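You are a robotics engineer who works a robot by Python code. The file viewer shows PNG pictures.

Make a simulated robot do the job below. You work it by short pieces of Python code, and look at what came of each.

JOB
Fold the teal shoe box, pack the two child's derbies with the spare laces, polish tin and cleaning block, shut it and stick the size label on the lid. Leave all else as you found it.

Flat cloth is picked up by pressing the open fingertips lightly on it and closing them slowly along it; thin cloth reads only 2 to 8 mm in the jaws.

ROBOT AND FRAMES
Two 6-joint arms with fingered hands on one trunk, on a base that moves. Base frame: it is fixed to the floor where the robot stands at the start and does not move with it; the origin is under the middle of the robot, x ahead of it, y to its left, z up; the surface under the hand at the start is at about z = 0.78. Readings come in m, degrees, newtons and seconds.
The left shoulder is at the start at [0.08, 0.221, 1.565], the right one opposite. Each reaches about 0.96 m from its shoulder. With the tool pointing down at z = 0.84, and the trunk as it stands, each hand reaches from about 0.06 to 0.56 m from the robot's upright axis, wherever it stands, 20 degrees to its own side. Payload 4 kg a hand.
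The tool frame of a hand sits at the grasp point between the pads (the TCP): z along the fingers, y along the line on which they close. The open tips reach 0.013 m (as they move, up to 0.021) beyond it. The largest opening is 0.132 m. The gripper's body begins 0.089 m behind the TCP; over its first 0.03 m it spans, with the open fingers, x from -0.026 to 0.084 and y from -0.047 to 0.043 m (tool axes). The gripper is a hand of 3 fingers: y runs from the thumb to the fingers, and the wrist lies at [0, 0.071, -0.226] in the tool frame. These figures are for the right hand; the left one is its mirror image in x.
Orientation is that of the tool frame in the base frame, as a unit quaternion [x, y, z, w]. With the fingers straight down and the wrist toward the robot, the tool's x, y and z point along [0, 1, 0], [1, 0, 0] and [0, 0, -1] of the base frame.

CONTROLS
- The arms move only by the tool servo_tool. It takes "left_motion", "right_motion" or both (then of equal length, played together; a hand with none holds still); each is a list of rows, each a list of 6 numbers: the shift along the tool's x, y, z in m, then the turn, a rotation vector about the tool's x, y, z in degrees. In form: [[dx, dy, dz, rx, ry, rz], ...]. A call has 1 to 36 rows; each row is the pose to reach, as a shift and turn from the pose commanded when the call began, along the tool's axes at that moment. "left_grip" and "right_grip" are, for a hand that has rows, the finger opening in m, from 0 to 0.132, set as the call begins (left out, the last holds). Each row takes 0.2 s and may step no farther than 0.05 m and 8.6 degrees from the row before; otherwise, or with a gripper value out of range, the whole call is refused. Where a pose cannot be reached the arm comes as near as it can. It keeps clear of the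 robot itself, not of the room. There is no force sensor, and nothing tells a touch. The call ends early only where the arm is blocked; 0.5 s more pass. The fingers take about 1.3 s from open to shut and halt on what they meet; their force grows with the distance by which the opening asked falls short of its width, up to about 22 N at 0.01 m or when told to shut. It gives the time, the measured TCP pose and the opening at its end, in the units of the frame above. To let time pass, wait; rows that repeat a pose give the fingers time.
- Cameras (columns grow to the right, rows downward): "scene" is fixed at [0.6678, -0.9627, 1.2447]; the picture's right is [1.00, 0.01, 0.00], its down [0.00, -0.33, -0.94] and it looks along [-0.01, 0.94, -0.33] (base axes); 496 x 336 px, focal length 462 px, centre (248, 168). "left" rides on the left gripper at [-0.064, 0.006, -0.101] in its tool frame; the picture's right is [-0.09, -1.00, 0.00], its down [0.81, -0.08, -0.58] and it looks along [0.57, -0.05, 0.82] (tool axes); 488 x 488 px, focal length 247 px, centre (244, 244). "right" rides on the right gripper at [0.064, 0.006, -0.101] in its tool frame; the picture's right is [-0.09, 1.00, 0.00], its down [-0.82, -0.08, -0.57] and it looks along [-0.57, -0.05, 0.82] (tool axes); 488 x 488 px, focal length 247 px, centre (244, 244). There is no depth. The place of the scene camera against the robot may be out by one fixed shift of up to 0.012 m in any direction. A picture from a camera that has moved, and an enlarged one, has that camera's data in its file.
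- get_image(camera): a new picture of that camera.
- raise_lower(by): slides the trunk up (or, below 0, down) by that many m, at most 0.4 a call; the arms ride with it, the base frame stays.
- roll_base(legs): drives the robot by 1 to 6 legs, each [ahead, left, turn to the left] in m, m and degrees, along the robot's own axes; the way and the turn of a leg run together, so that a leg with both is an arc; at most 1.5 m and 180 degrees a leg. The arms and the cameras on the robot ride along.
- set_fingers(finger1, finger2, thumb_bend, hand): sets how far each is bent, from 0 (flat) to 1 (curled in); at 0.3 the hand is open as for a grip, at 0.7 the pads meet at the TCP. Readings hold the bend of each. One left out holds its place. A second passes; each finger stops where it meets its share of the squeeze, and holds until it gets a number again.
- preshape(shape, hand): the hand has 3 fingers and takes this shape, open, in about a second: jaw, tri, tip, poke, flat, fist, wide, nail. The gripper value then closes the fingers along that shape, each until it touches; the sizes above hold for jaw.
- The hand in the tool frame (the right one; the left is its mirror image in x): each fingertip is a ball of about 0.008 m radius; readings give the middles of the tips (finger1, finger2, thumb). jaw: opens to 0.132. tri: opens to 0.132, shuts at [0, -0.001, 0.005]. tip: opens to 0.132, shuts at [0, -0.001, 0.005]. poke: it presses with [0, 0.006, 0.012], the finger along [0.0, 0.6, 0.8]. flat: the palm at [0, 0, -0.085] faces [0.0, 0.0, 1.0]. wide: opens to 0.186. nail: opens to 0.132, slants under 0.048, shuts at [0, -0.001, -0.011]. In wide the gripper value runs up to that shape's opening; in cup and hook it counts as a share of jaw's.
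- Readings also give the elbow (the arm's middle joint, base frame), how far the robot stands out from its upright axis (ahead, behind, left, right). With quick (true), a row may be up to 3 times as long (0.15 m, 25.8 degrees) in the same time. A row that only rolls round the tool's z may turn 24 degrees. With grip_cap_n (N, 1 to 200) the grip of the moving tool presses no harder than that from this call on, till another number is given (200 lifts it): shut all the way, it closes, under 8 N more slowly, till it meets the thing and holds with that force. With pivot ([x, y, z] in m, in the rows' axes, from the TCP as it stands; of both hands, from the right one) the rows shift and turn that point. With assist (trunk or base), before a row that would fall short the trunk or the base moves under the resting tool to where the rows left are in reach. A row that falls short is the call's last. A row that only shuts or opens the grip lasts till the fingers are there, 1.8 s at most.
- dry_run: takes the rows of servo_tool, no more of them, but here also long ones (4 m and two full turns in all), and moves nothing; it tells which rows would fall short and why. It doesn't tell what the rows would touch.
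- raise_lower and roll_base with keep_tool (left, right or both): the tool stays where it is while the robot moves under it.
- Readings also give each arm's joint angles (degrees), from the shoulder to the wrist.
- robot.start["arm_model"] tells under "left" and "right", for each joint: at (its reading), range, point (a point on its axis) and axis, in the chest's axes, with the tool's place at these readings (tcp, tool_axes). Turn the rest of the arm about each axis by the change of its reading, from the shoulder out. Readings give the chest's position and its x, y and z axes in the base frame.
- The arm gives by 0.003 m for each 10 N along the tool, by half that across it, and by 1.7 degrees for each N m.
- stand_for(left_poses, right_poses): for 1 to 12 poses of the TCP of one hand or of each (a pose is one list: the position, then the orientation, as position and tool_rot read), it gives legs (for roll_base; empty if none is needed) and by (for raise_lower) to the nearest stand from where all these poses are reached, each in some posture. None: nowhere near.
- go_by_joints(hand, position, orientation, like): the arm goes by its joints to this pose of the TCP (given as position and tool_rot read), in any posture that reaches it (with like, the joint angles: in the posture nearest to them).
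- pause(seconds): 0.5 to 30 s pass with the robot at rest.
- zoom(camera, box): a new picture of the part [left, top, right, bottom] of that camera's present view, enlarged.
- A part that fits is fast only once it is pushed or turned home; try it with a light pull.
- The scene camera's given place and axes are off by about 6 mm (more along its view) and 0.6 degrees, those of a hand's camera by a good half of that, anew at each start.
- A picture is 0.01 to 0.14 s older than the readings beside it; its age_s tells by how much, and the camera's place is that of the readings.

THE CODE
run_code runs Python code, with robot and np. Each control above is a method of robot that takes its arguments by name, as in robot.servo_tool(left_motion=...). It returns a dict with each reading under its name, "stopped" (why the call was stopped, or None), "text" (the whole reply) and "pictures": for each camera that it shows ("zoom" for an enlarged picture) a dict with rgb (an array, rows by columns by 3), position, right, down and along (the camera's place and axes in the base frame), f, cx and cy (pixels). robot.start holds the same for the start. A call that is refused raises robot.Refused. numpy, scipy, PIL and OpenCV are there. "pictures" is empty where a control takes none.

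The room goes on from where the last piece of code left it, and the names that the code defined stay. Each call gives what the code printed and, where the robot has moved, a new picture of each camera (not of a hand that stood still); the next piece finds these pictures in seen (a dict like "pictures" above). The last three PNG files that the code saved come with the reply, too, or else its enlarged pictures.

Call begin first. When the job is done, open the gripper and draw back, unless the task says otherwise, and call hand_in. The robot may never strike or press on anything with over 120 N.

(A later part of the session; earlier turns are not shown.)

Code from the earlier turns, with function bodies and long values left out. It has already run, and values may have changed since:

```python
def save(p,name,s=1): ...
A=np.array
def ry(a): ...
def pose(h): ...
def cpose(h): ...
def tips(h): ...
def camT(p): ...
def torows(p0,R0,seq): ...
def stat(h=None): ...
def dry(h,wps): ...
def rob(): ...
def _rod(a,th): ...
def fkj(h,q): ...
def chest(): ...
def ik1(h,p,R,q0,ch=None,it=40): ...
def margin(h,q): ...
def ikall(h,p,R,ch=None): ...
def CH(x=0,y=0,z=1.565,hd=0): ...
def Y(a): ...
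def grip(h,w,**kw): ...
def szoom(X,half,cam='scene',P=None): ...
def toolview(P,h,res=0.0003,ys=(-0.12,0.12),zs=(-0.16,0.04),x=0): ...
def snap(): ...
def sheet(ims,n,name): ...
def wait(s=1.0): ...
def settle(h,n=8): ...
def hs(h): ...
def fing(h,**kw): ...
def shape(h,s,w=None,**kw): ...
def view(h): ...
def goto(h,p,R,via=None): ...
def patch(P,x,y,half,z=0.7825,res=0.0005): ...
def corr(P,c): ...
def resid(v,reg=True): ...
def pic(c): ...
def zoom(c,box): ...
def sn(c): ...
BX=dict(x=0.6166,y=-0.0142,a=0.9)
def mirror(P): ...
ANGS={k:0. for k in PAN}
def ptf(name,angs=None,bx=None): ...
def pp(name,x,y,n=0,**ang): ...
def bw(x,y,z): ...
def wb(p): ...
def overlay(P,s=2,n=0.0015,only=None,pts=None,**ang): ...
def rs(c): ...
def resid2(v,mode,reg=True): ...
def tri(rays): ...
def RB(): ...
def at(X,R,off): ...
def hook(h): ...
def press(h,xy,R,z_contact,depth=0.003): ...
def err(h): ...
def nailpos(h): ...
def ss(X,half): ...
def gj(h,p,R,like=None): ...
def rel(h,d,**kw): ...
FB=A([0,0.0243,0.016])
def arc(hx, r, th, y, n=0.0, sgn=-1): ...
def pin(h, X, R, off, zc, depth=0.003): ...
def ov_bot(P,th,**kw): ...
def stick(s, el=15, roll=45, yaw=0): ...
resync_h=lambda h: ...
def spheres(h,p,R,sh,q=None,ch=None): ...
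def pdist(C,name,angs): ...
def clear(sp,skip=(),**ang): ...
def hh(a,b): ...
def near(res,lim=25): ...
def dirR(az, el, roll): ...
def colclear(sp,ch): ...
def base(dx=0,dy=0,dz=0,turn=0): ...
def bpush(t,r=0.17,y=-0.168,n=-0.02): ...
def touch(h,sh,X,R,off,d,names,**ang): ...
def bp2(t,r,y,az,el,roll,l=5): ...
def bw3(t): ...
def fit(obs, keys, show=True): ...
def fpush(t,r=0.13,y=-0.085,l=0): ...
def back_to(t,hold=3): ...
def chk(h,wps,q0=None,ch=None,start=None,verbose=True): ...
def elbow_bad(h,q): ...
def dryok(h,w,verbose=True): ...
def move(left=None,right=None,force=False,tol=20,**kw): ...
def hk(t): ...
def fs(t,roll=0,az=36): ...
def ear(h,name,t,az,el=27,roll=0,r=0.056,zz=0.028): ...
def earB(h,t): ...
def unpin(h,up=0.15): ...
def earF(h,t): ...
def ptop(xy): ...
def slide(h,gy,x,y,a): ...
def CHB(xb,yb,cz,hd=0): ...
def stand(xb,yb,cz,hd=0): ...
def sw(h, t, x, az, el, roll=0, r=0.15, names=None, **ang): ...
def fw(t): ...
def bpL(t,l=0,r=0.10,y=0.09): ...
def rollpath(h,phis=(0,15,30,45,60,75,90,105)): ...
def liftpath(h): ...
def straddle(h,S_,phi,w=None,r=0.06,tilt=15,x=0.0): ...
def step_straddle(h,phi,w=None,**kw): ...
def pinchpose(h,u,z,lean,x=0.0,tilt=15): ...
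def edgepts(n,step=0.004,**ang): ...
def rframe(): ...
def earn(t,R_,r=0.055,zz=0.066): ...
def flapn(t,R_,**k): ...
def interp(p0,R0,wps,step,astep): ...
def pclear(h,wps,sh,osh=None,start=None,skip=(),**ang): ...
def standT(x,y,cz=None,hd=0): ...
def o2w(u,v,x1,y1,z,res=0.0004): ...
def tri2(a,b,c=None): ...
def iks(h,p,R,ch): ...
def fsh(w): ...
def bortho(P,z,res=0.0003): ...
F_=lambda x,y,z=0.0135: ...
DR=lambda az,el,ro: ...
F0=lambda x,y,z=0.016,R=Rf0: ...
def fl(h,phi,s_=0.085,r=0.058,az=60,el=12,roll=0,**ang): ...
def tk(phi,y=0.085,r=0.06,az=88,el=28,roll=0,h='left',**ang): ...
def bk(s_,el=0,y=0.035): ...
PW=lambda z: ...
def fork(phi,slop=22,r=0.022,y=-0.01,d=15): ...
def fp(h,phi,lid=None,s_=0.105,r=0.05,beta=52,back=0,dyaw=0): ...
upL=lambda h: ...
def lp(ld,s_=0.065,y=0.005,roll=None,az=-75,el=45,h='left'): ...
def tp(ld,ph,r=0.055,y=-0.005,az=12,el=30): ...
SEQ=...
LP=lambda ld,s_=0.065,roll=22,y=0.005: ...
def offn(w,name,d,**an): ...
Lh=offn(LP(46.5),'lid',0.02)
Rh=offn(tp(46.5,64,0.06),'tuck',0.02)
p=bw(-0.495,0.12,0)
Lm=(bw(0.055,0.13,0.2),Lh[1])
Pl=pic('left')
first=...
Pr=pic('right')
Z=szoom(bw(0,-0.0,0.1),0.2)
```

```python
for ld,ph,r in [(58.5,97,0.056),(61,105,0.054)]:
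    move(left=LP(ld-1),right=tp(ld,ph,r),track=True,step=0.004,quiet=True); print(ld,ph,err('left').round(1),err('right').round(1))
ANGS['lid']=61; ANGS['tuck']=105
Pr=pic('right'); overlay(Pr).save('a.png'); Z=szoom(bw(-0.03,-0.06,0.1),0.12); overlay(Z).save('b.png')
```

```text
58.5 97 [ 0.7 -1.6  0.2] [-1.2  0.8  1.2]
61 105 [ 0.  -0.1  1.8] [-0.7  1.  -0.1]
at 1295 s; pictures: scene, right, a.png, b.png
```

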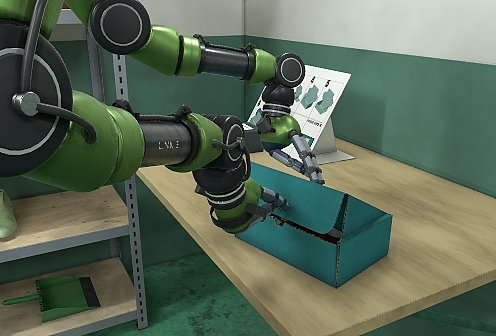

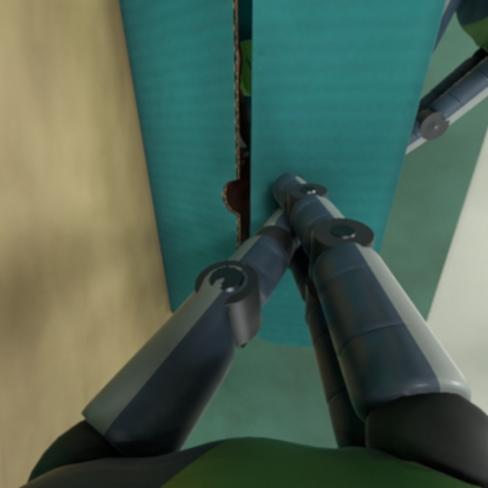

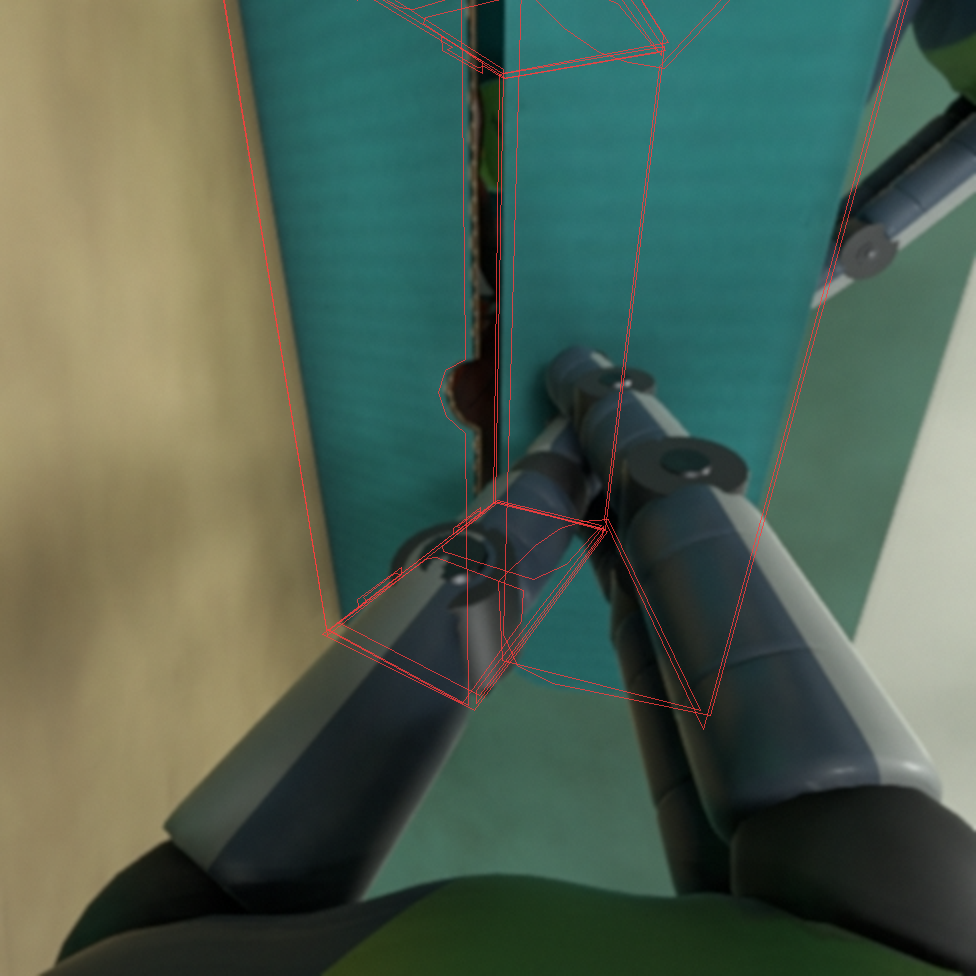

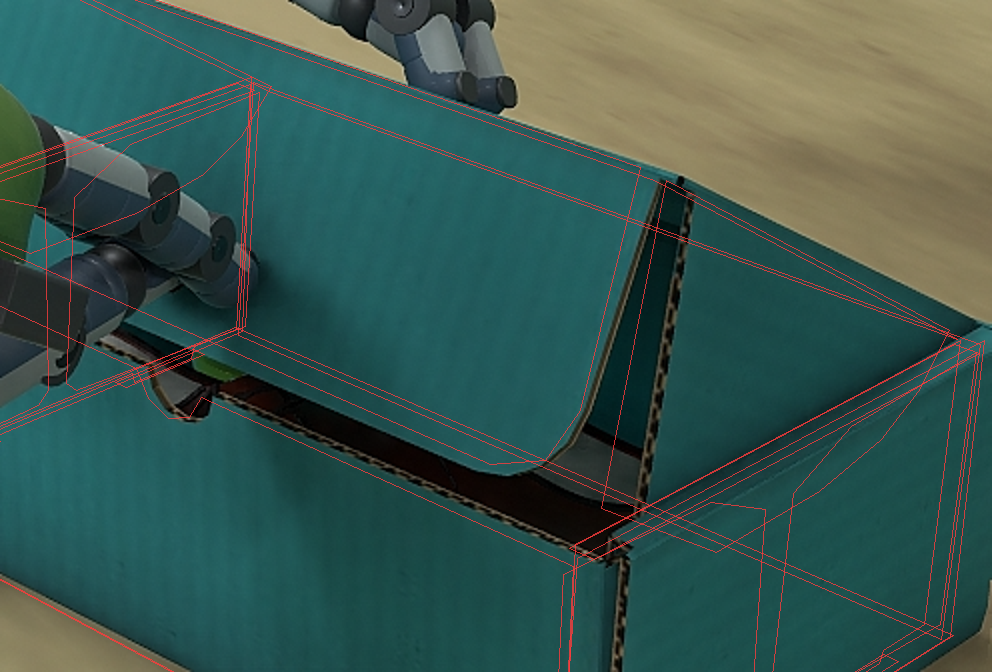

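```python
Z2=szoom(bw(0,-0.06,0.07),0.2); save(Z2,'a.png',2); Z3=zoom('right',[150,0,350,300]); save(Z3,'b.png',2)
```

```text
at 1295 s; pictures: a.png, b.png
```

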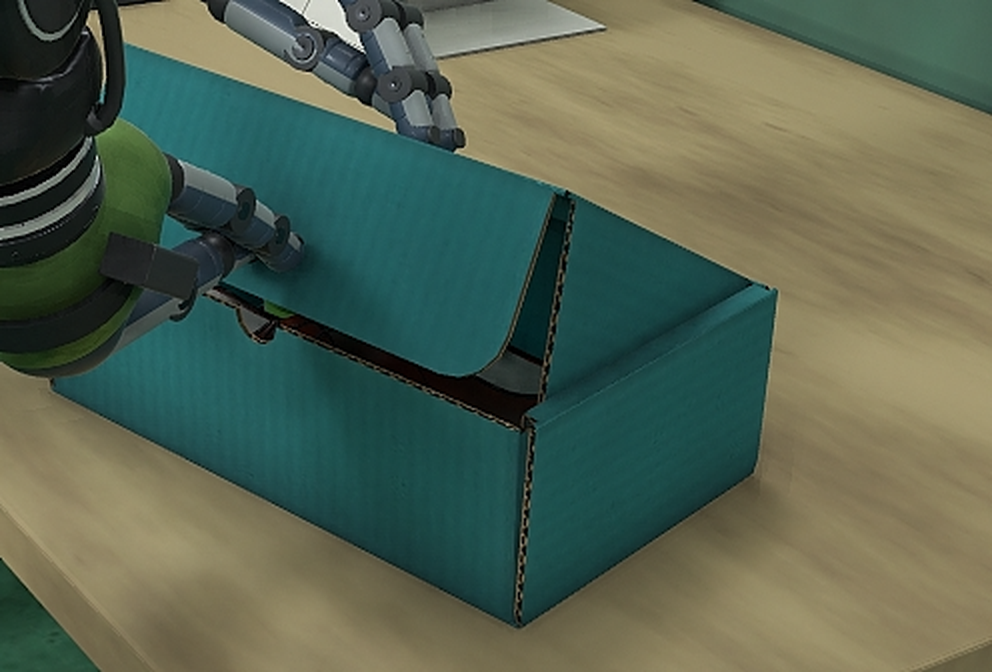

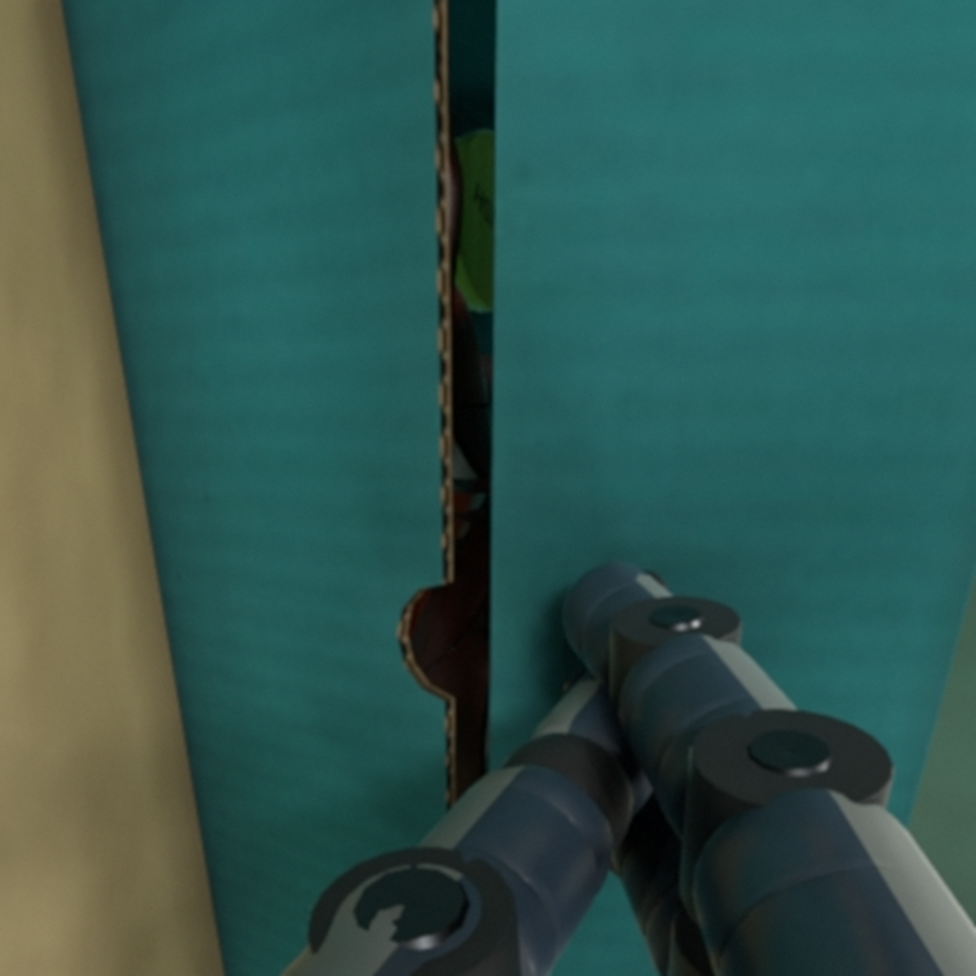

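```python
obs=[(Z2,2,(568,192),'lid',(0.325,-0.1175)),(Z2,2,(52,388),'bot',(-0.083,0.129)),(Z2,2,(519,627),'bot',(-0.083,-0.129)),(Z2,2,(755,471),'bot',(0.083,-0.129)),
(Z2,2,(776,291),'B',(0.165,-0.129)),(Z2,2,(526,430),'F',(-0.164,-0.127)),(Z2,2,(455,377),'tuck',(0.402,-0.092)),(Z2,2,(259,341),'F',(-0.154,0)),(Z3,2,(403,640),'F',(-0.154,0))]
fit(obs,['x','y','a','F','lid','tuck'])
print('F top',wb(pp('F',-0.164,0,0)).round(4),'tip',wb(pp('tuck',0.402,0,0)).round(4))
print([wb(t).round(4) for t in tips('right')],[wb(t).round(4) for t in tips('left')])
print(clear(spheres('right',*pose('right'),'flat')),clear(spheres('left',*pose('left'),'flat')))
sheet([overlay(Z2,only=['F','tuck','lid']),overlay(Z3,only=['F','tuck'])],2,'a.png')
```

```text
{'x': 620.4, 'y': -166.4, 'a': 16.6, 'F': 86.8, 'lid': 62.6, 'tuck': 99.6} res mm [ 0.3  0.9 -0.2  0.  -0.4  0.1 -0.5 -0.3  0.3 -0.6 -1.   0.5  0.  -0.8  1.1 -0.6  0.1  0.7]
F top [-0.0861 -0.      0.0839] tip [-0.081   0.      0.0913]
[array([-0.0899,  0.009 ,  0.1169]), array([-0.0858, -0.0137,  0.1157]), array([-0.1003, -0.0041,  0.1234])] [array([0.0155, 0.0035, 0.135 ]), array([0.0379, 0.0069, 0.1258]), array([0.0284, 0.0171, 0.1391])]
{'finger': (25, 'tuck'), 'tip': (3, 'tuck'), 'thumb': (19, 'tuck'), 'palm': (117, 'tuck'), 'cuff': (124, 'tuck'), 'cam': (128, 'tuck'), 'wrist': (183, 'lid')} {'finger': (17, 'lid'), 'tip': (1, 'lid'), 'thumb': (9, 'lid'), 'palm': (39, 'lid'), 'cuff': (52, 'fL'), 'cam': (49, 'tuck'), 'wrist': (146, 'fL')}
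at 1295 s; pictures: a.png
```

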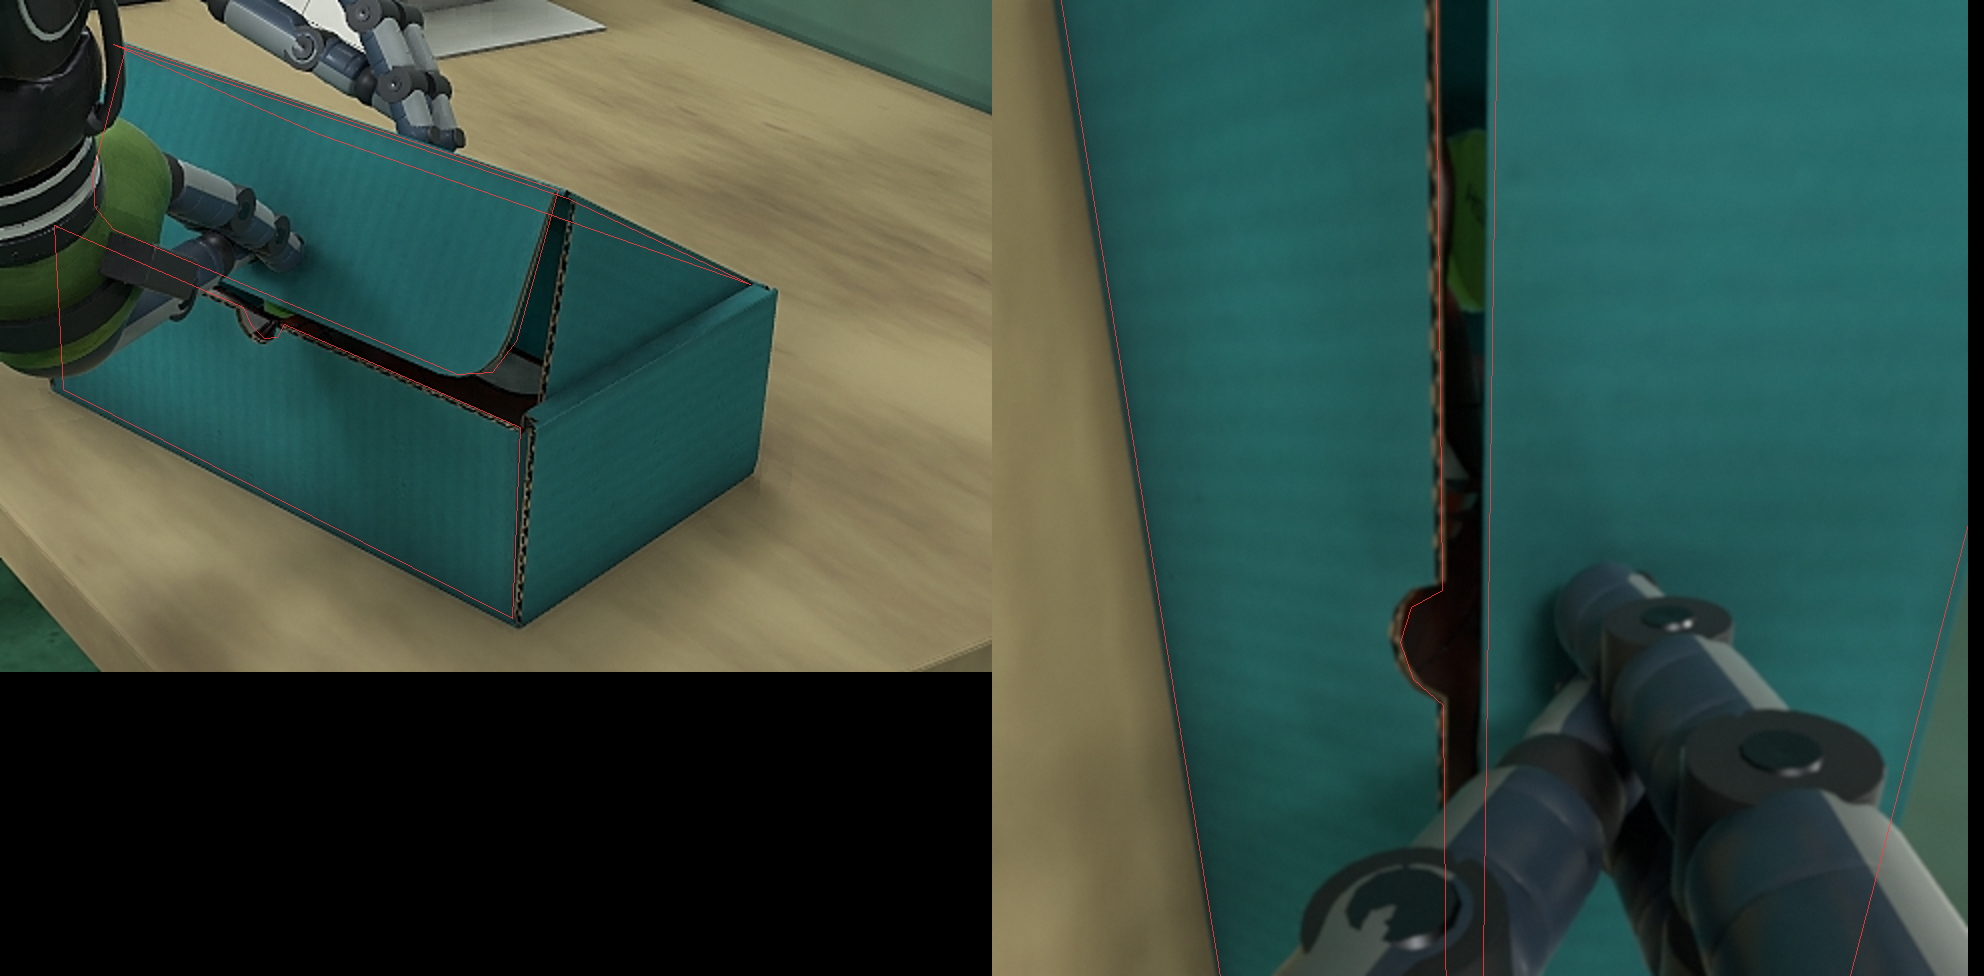

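```python
def dm(h,v): p,R=cpose(h); return (p+RB().apply(v),R)
def lidn(d): th=np.radians(180-ANGS['B']-ANGS['lid']); return A([-np.sin(th),0,-np.cos(th)])*d
move(left=dm('left',lidn(0.002)),right=dm('right',[0.005,0,-0.003]),track=True,step=0.002,quiet=True); print(err('left').round(1),err('right').round(1))
Z2=szoom(bw(0,-0.06,0.07),0.2); Z3=zoom('right',[150,0,350,300])
sheet([overlay(Z2,only=['F','tuck','lid'],lid=64,tuck=103),overlay(Z3,only=['F','tuck'],lid=64,tuck=103)],2,'a.png')
```

```text
[ 1.8 -0.9  1.6] [-3.   1.2 -1.2]
at 1296 s; pictures: scene, right, a.png
```

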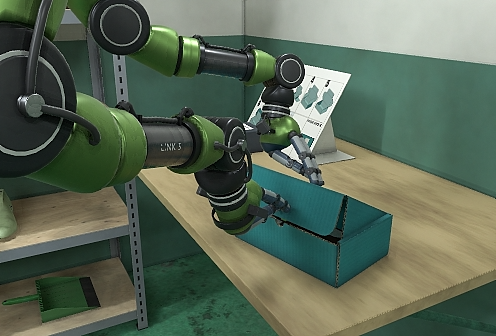

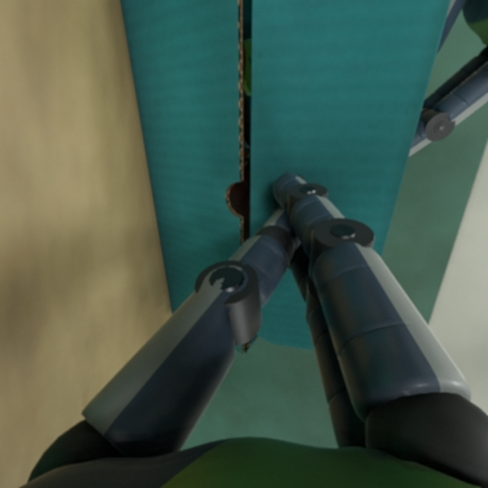

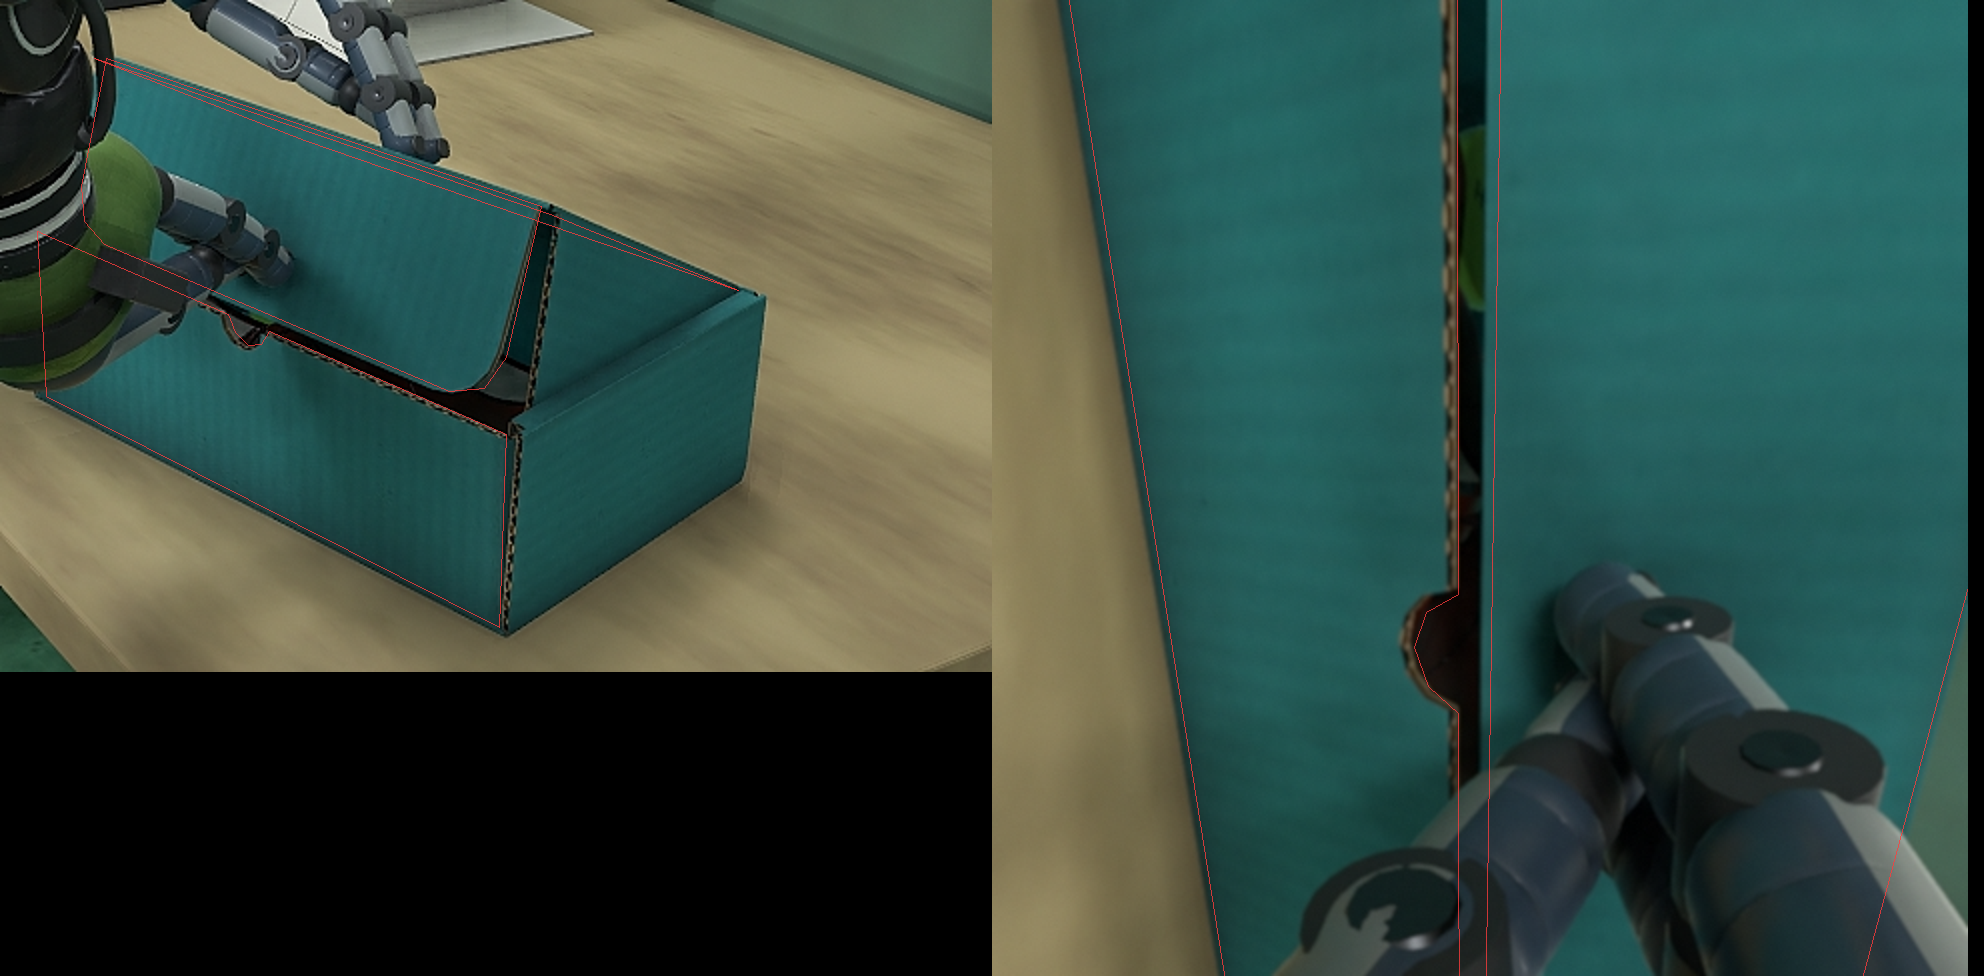

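```python
ANGS['lid']=64; ANGS['tuck']=102
move(left=dm('left',lidn(0.0075)),right=dm('right',[0.002,0,-0.007]),track=True,step=0.002,quiet=True); print(err('left').round(1),err('right').round(1))
Z2=szoom(bw(0,-0.06,0.07),0.2); Z3=zoom('right',[150,0,350,300])
sheet([overlay(Z2,only=['F','tuck','lid'],lid=69,tuck=103),overlay(Z3,only=['F','tuck'],lid=69,tuck=103)],2,'a.png')
```

```text
[ 1.3 -0.3  2.7] [-2.6  2.1  0.1]
at 1297 s; pictures: scene, right, left, a.png
```

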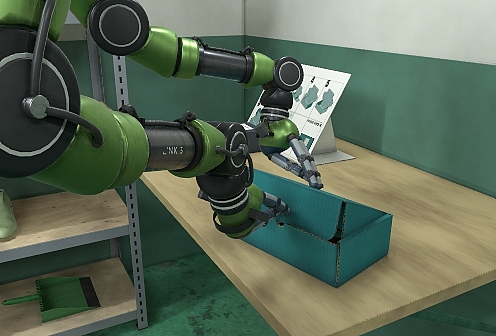

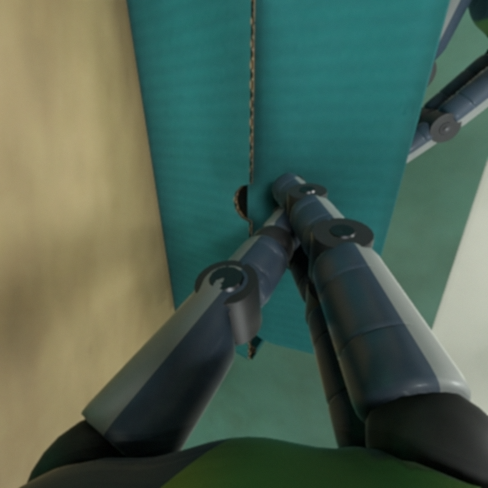

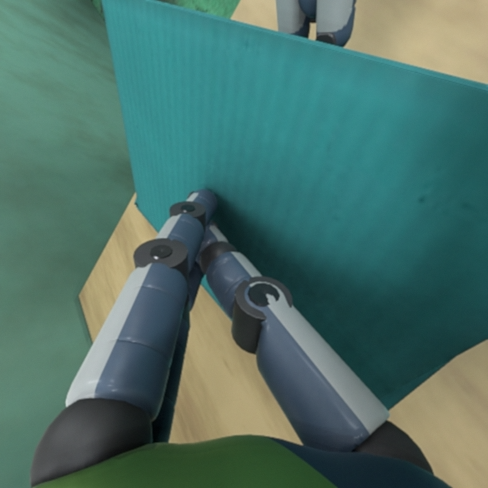

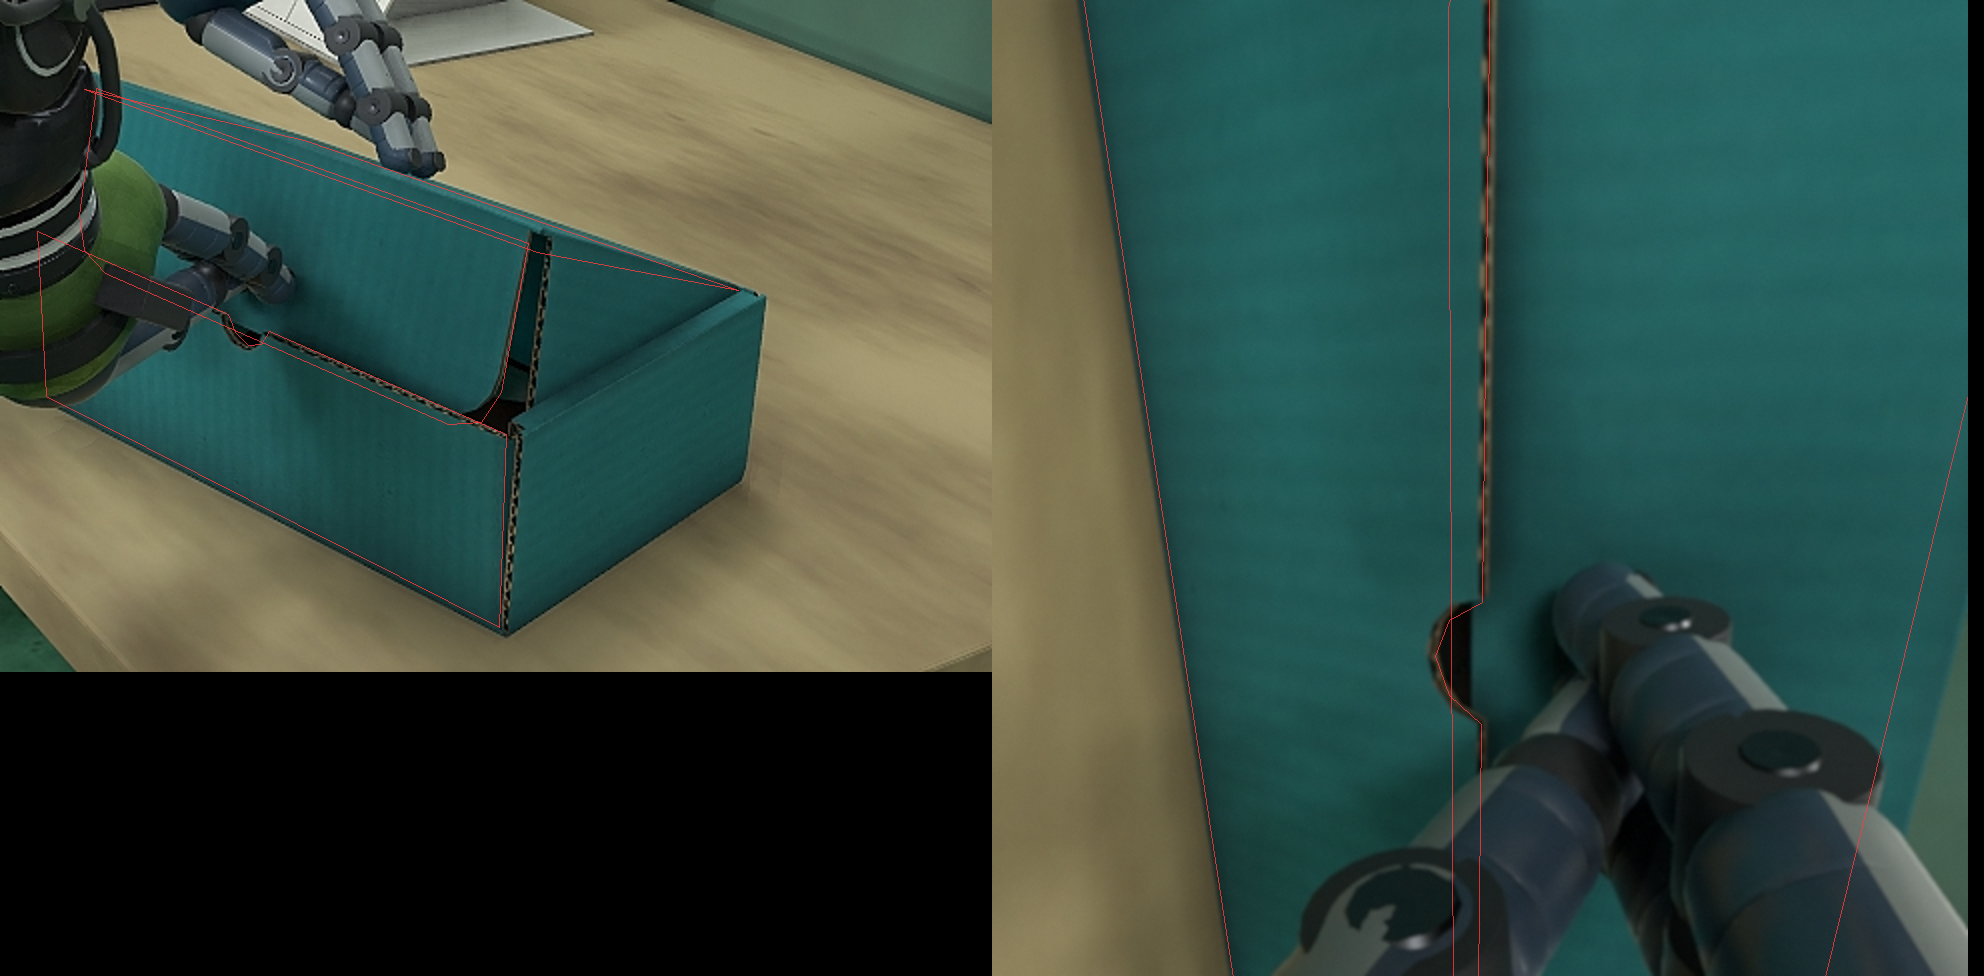

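```python
ANGS['lid']=67
move(left=dm('left',lidn(0.006)),right=dm('right',[-0.002,0,-0.004]),track=True,step=0.002,quiet=True); print(err('left').round(1),err('right').round(1))
ANGS['lid']=71
move(right=dm('right',[-0.012,0,0.002]),track=True,step=0.003,quiet=True)
move(right=dm('right',[-0.03,0,0.03]),track=True,step=0.015,quiet=True)
Z2=szoom(bw(0,-0.06,0.07),0.2); overlay(Z2,only=['F','tuck','lid'],lid=71,tuck=97).save('a.png')
print(wb(cpose('left')[0]),wb(LP(72)[0]),wb(LP(80,roll=14)[0]))
```

```text
[ 1.1 -0.3  2.7] [-1.6  2.7 -2.3]
[0.0133 0.0328 0.11  ] [0.0192 0.0327 0.1107] [0.0163 0.0327 0.1014]
at 1301 s; pictures: scene, right, left, a.png
```

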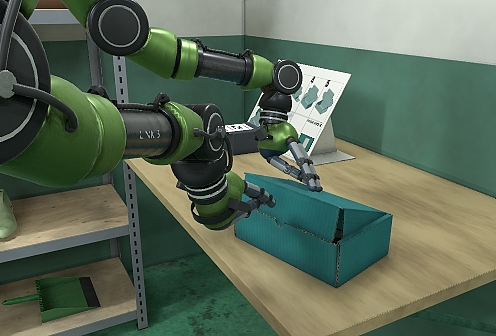

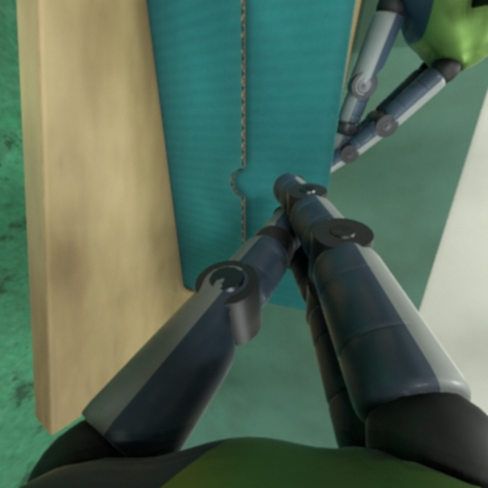

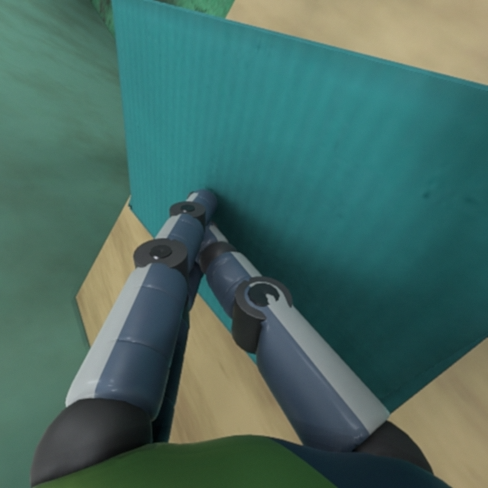

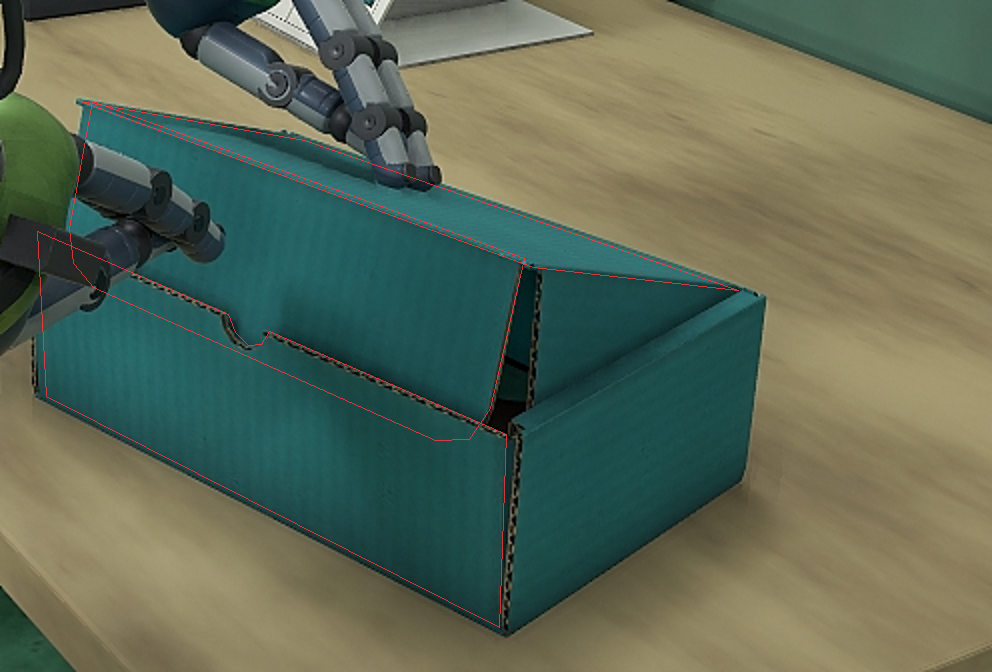

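```python
ANGS['lid']=71.5; ANGS['tuck']=96
for ld,ro in((76,17),(81,12)):
    move(left=LP(ld,s_=0.071,roll=ro),track=True,step=0.003,quiet=True); print(err('left').round(1))
ANGS['lid']=80; ANGS['tuck']=93
def RP(ld,s_=0.138,y=-0.02,el=42):
    n=ptf('lid',{**ANGS,'lid':ld})[0][:,2]
    return touch('right','flat',pp('lid',0.165+s_,y,0,lid=ld),dirR(12,el,0),FB,n,['lid'],lid=ld)
R1=(bw(-0.13,-0.02,0.15),dirR(12,38,0)); R2=offn(RP(80),'lid',0.012)
pclear('right',[R1,R2],'flat','flat'); chk('right',[R1,R2,RP(92)])
print(clear(spheres('right',*RP(92),'flat'),lid=92,tuck=90))
Z2=szoom(bw(0,-0.06,0.07),0.2); overlay(Z2,only=['F','tuck','lid']).save('a.png')
```

```text
[ 0.1 -0.1  2.9]
[ 0.2 -1.4  2.4]
 wp 0 (40, 'tuck', 'tip') (88, 'tip', 'cam')
 wp 1 (11, 'lid', 'tip') (42, 'tip', 'tip')
right ok margin 28 [-12. -21.   0. 103.   0. -74.  -1.]
{'finger': (16, 'lid'), 'tip': (0, 'lid'), 'thumb': (7, 'lid'), 'palm': (86, 'F'), 'cuff': (90, 'F'), 'cam': (94, 'F'), 'wrist': (174, 'F')}
at 1302 s; pictures: scene, left, a.png
```

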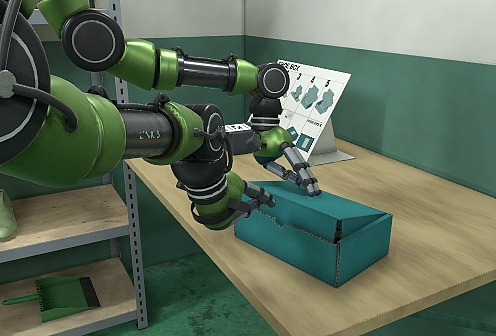

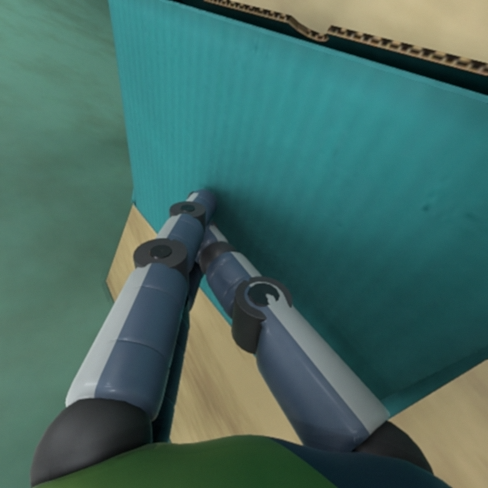

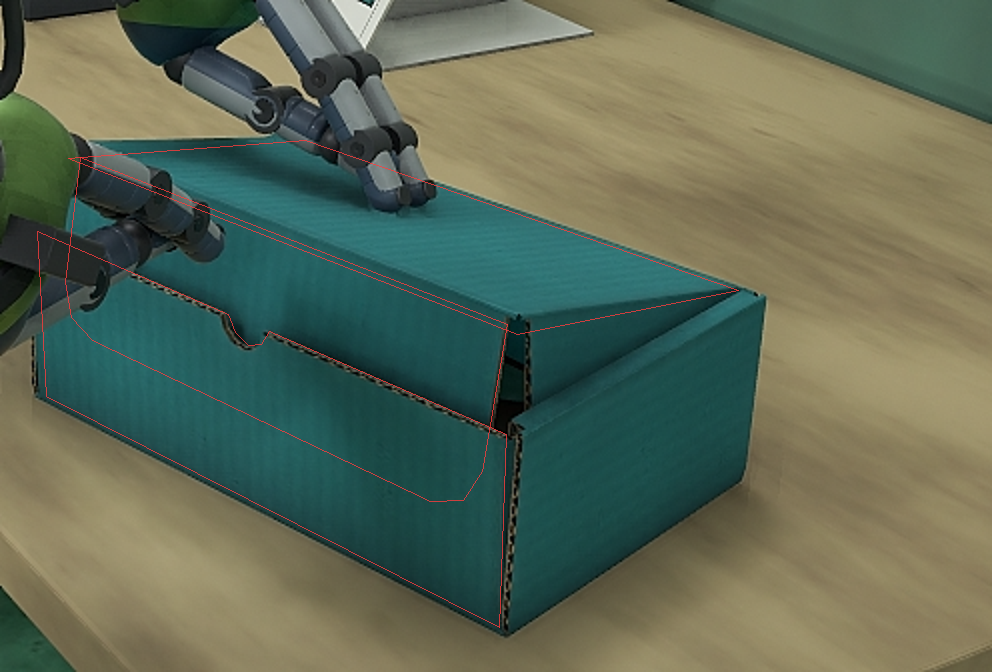

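```python
ANGS['lid']=78.5
move(right=R1,quiet=True); move(right=offn(RP(78.5,y=0),'lid',0.008),step=0.02,quiet=True)
move(right=RP(80,y=0),track=True,step=0.003,quiet=True)
move(left=dm('left',[0,0.005,0.02]),track=True,step=0.005,quiet=True); move(left=dm('left',[0,0.05,0.05]),track=True,quiet=True)
for ld in(84,88,91):
    move(right=RP(ld,y=0),track=True,step=0.003,quiet=True); print(err('right').round(1))
ANGS['lid']=91; ANGS['tuck']=90
Z2=szoom(bw(0,-0.06,0.07),0.2); overlay(Z2,only=['F','tuck','lid']).save('a.png')
```

```text
[-0.2  0.2  1.8]
[ 0.4 -0.6  1.2]
[0.5 1.3 1. ]
at 1311 s; pictures: scene, right, left, a.png
```

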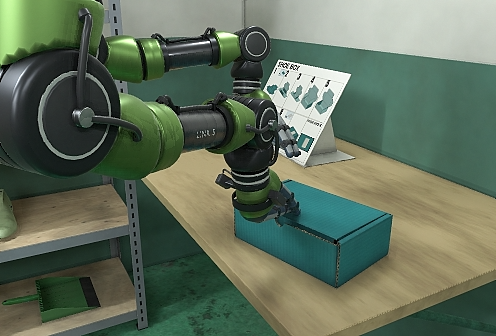

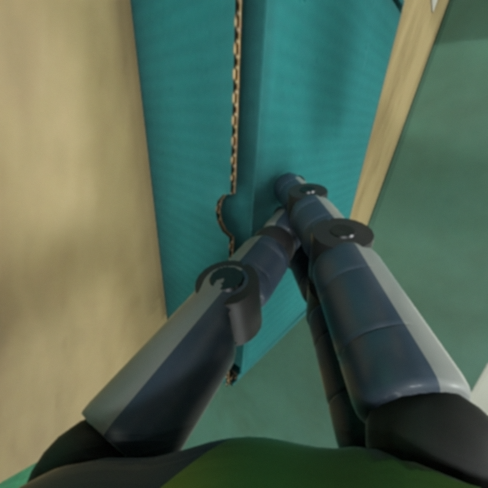

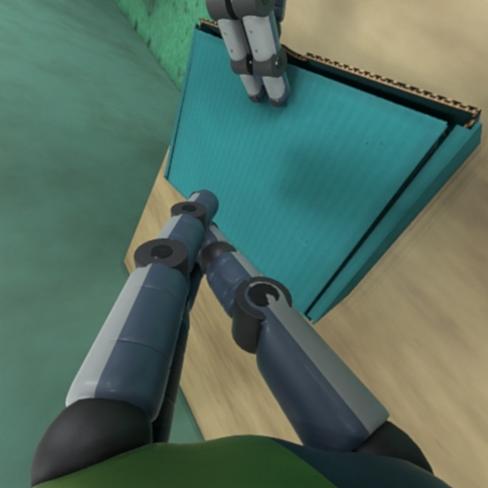

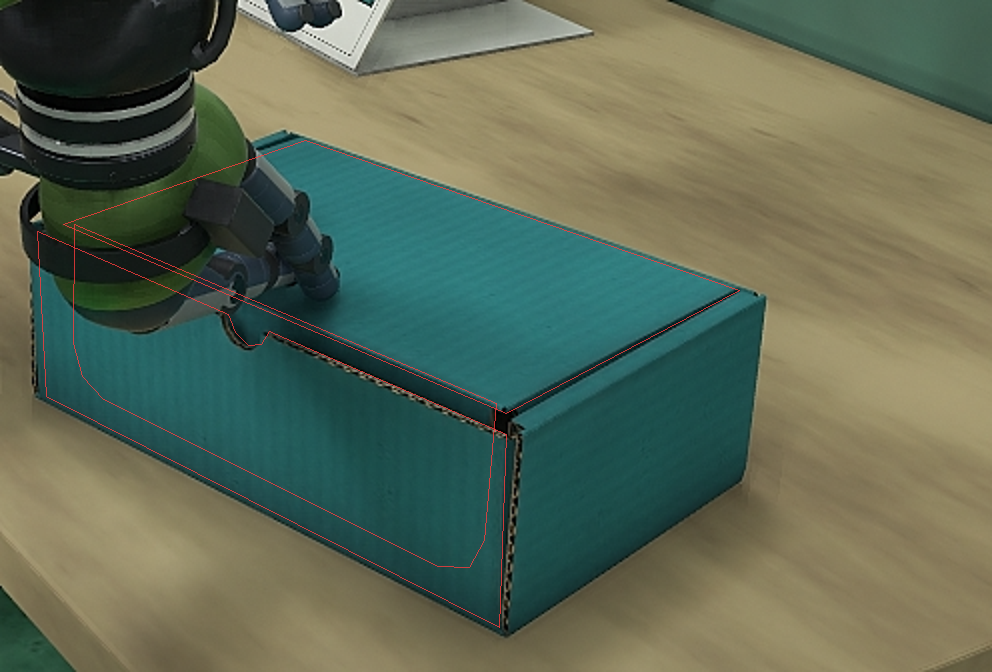

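```python
for ld in(92.3,93.5):
    move(right=RP(ld,y=0),track=True,step=0.002,quiet=True); print(err('right').round(1))
Za=szoom(bw(-0.03,-0.08,0.07),0.1)
wait(25)
move(right=dm('right',[0,0,0.012]),track=True,step=0.002,quiet=True); move(right=dm('right',[-0.04,0,0.07]),track=True,quiet=True); wait(3)
Zb=szoom(bw(-0.03,-0.08,0.07),0.1)
ANGS['lid']=92.1
sheet([overlay(Za,only=['lid']),overlay(Zb,only=['lid'])],2,'a.png')
```

```text
[0.7 0.2 0.8]
[-0.  -0.5  1.2]
at 1343 s; pictures: scene, right, a.png
```

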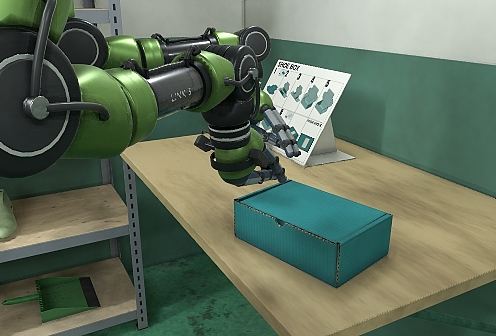

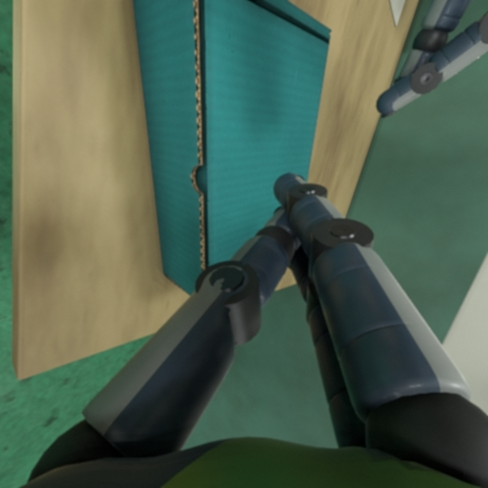

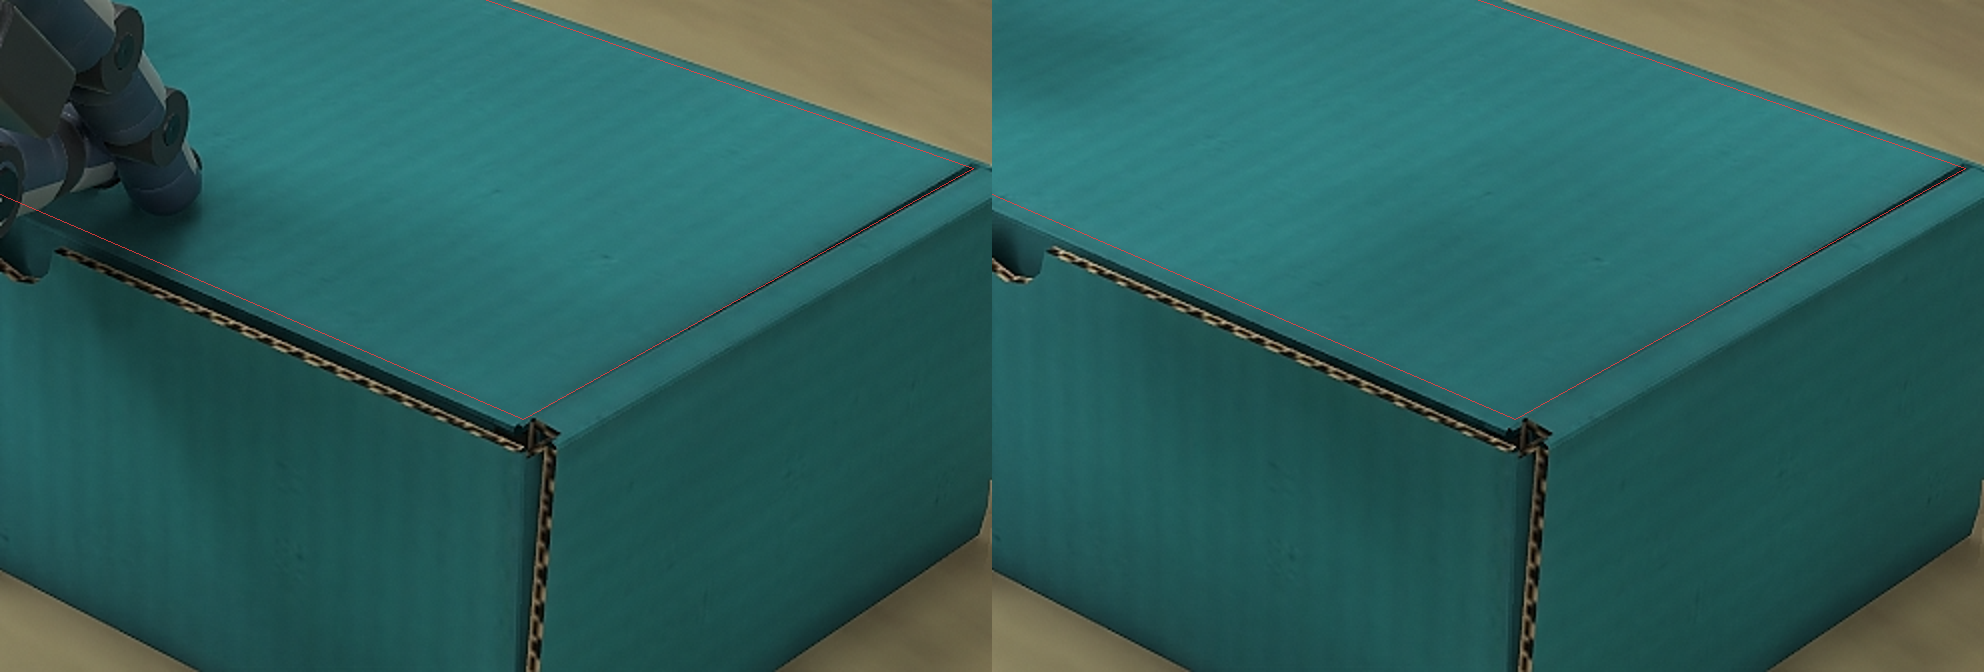

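```python
ANGS['lid']=92.8
move(left=(bw(-0.02,0.25,0.26),dirR(-35,30,30)),right=(bw(-0.08,-0.05,0.24),dirR(12,35,0)),quiet=True)
standT(0.10,0.2,1.56,0)
stat()
w=(A([0.66,0.49,1.03]),ry(-35)*Y(90)); print(w[1].apply([0,0,1]),w[1].apply([0,1,0])); chk('left',w)
```

```text
None
None
robot T [0.1048 0.2015] -0.3000000000000007 chest z 1.5581
left p [0.5854 0.3209 1.0836] err mm [0. 0. 0.] deg 0.0 z [ 0.71 -0.49 -0.5 ] y [0.64 0.16 0.75] w 0.0003 q [5.9, -13.6, 0.0, 120.7, 30.2, -99.9, -13.5]
right p [0.528  0.0217 1.0624] err mm [0. 0. 0.] deg 0.0 z [ 0.8   0.17 -0.57] y [0.56 0.12 0.82] w 0.0 q [-5.0, -27.0, 0.0, 130.8, 1.7, -88.7, -7.3]
[ 0.5736 -0.     -0.8192] [0. 1. 0.]
left ok margin 15 [ 23.  -1.   0. 102.  50. -88.  59.]
at 1350 s; pictures: scene, right, left
```

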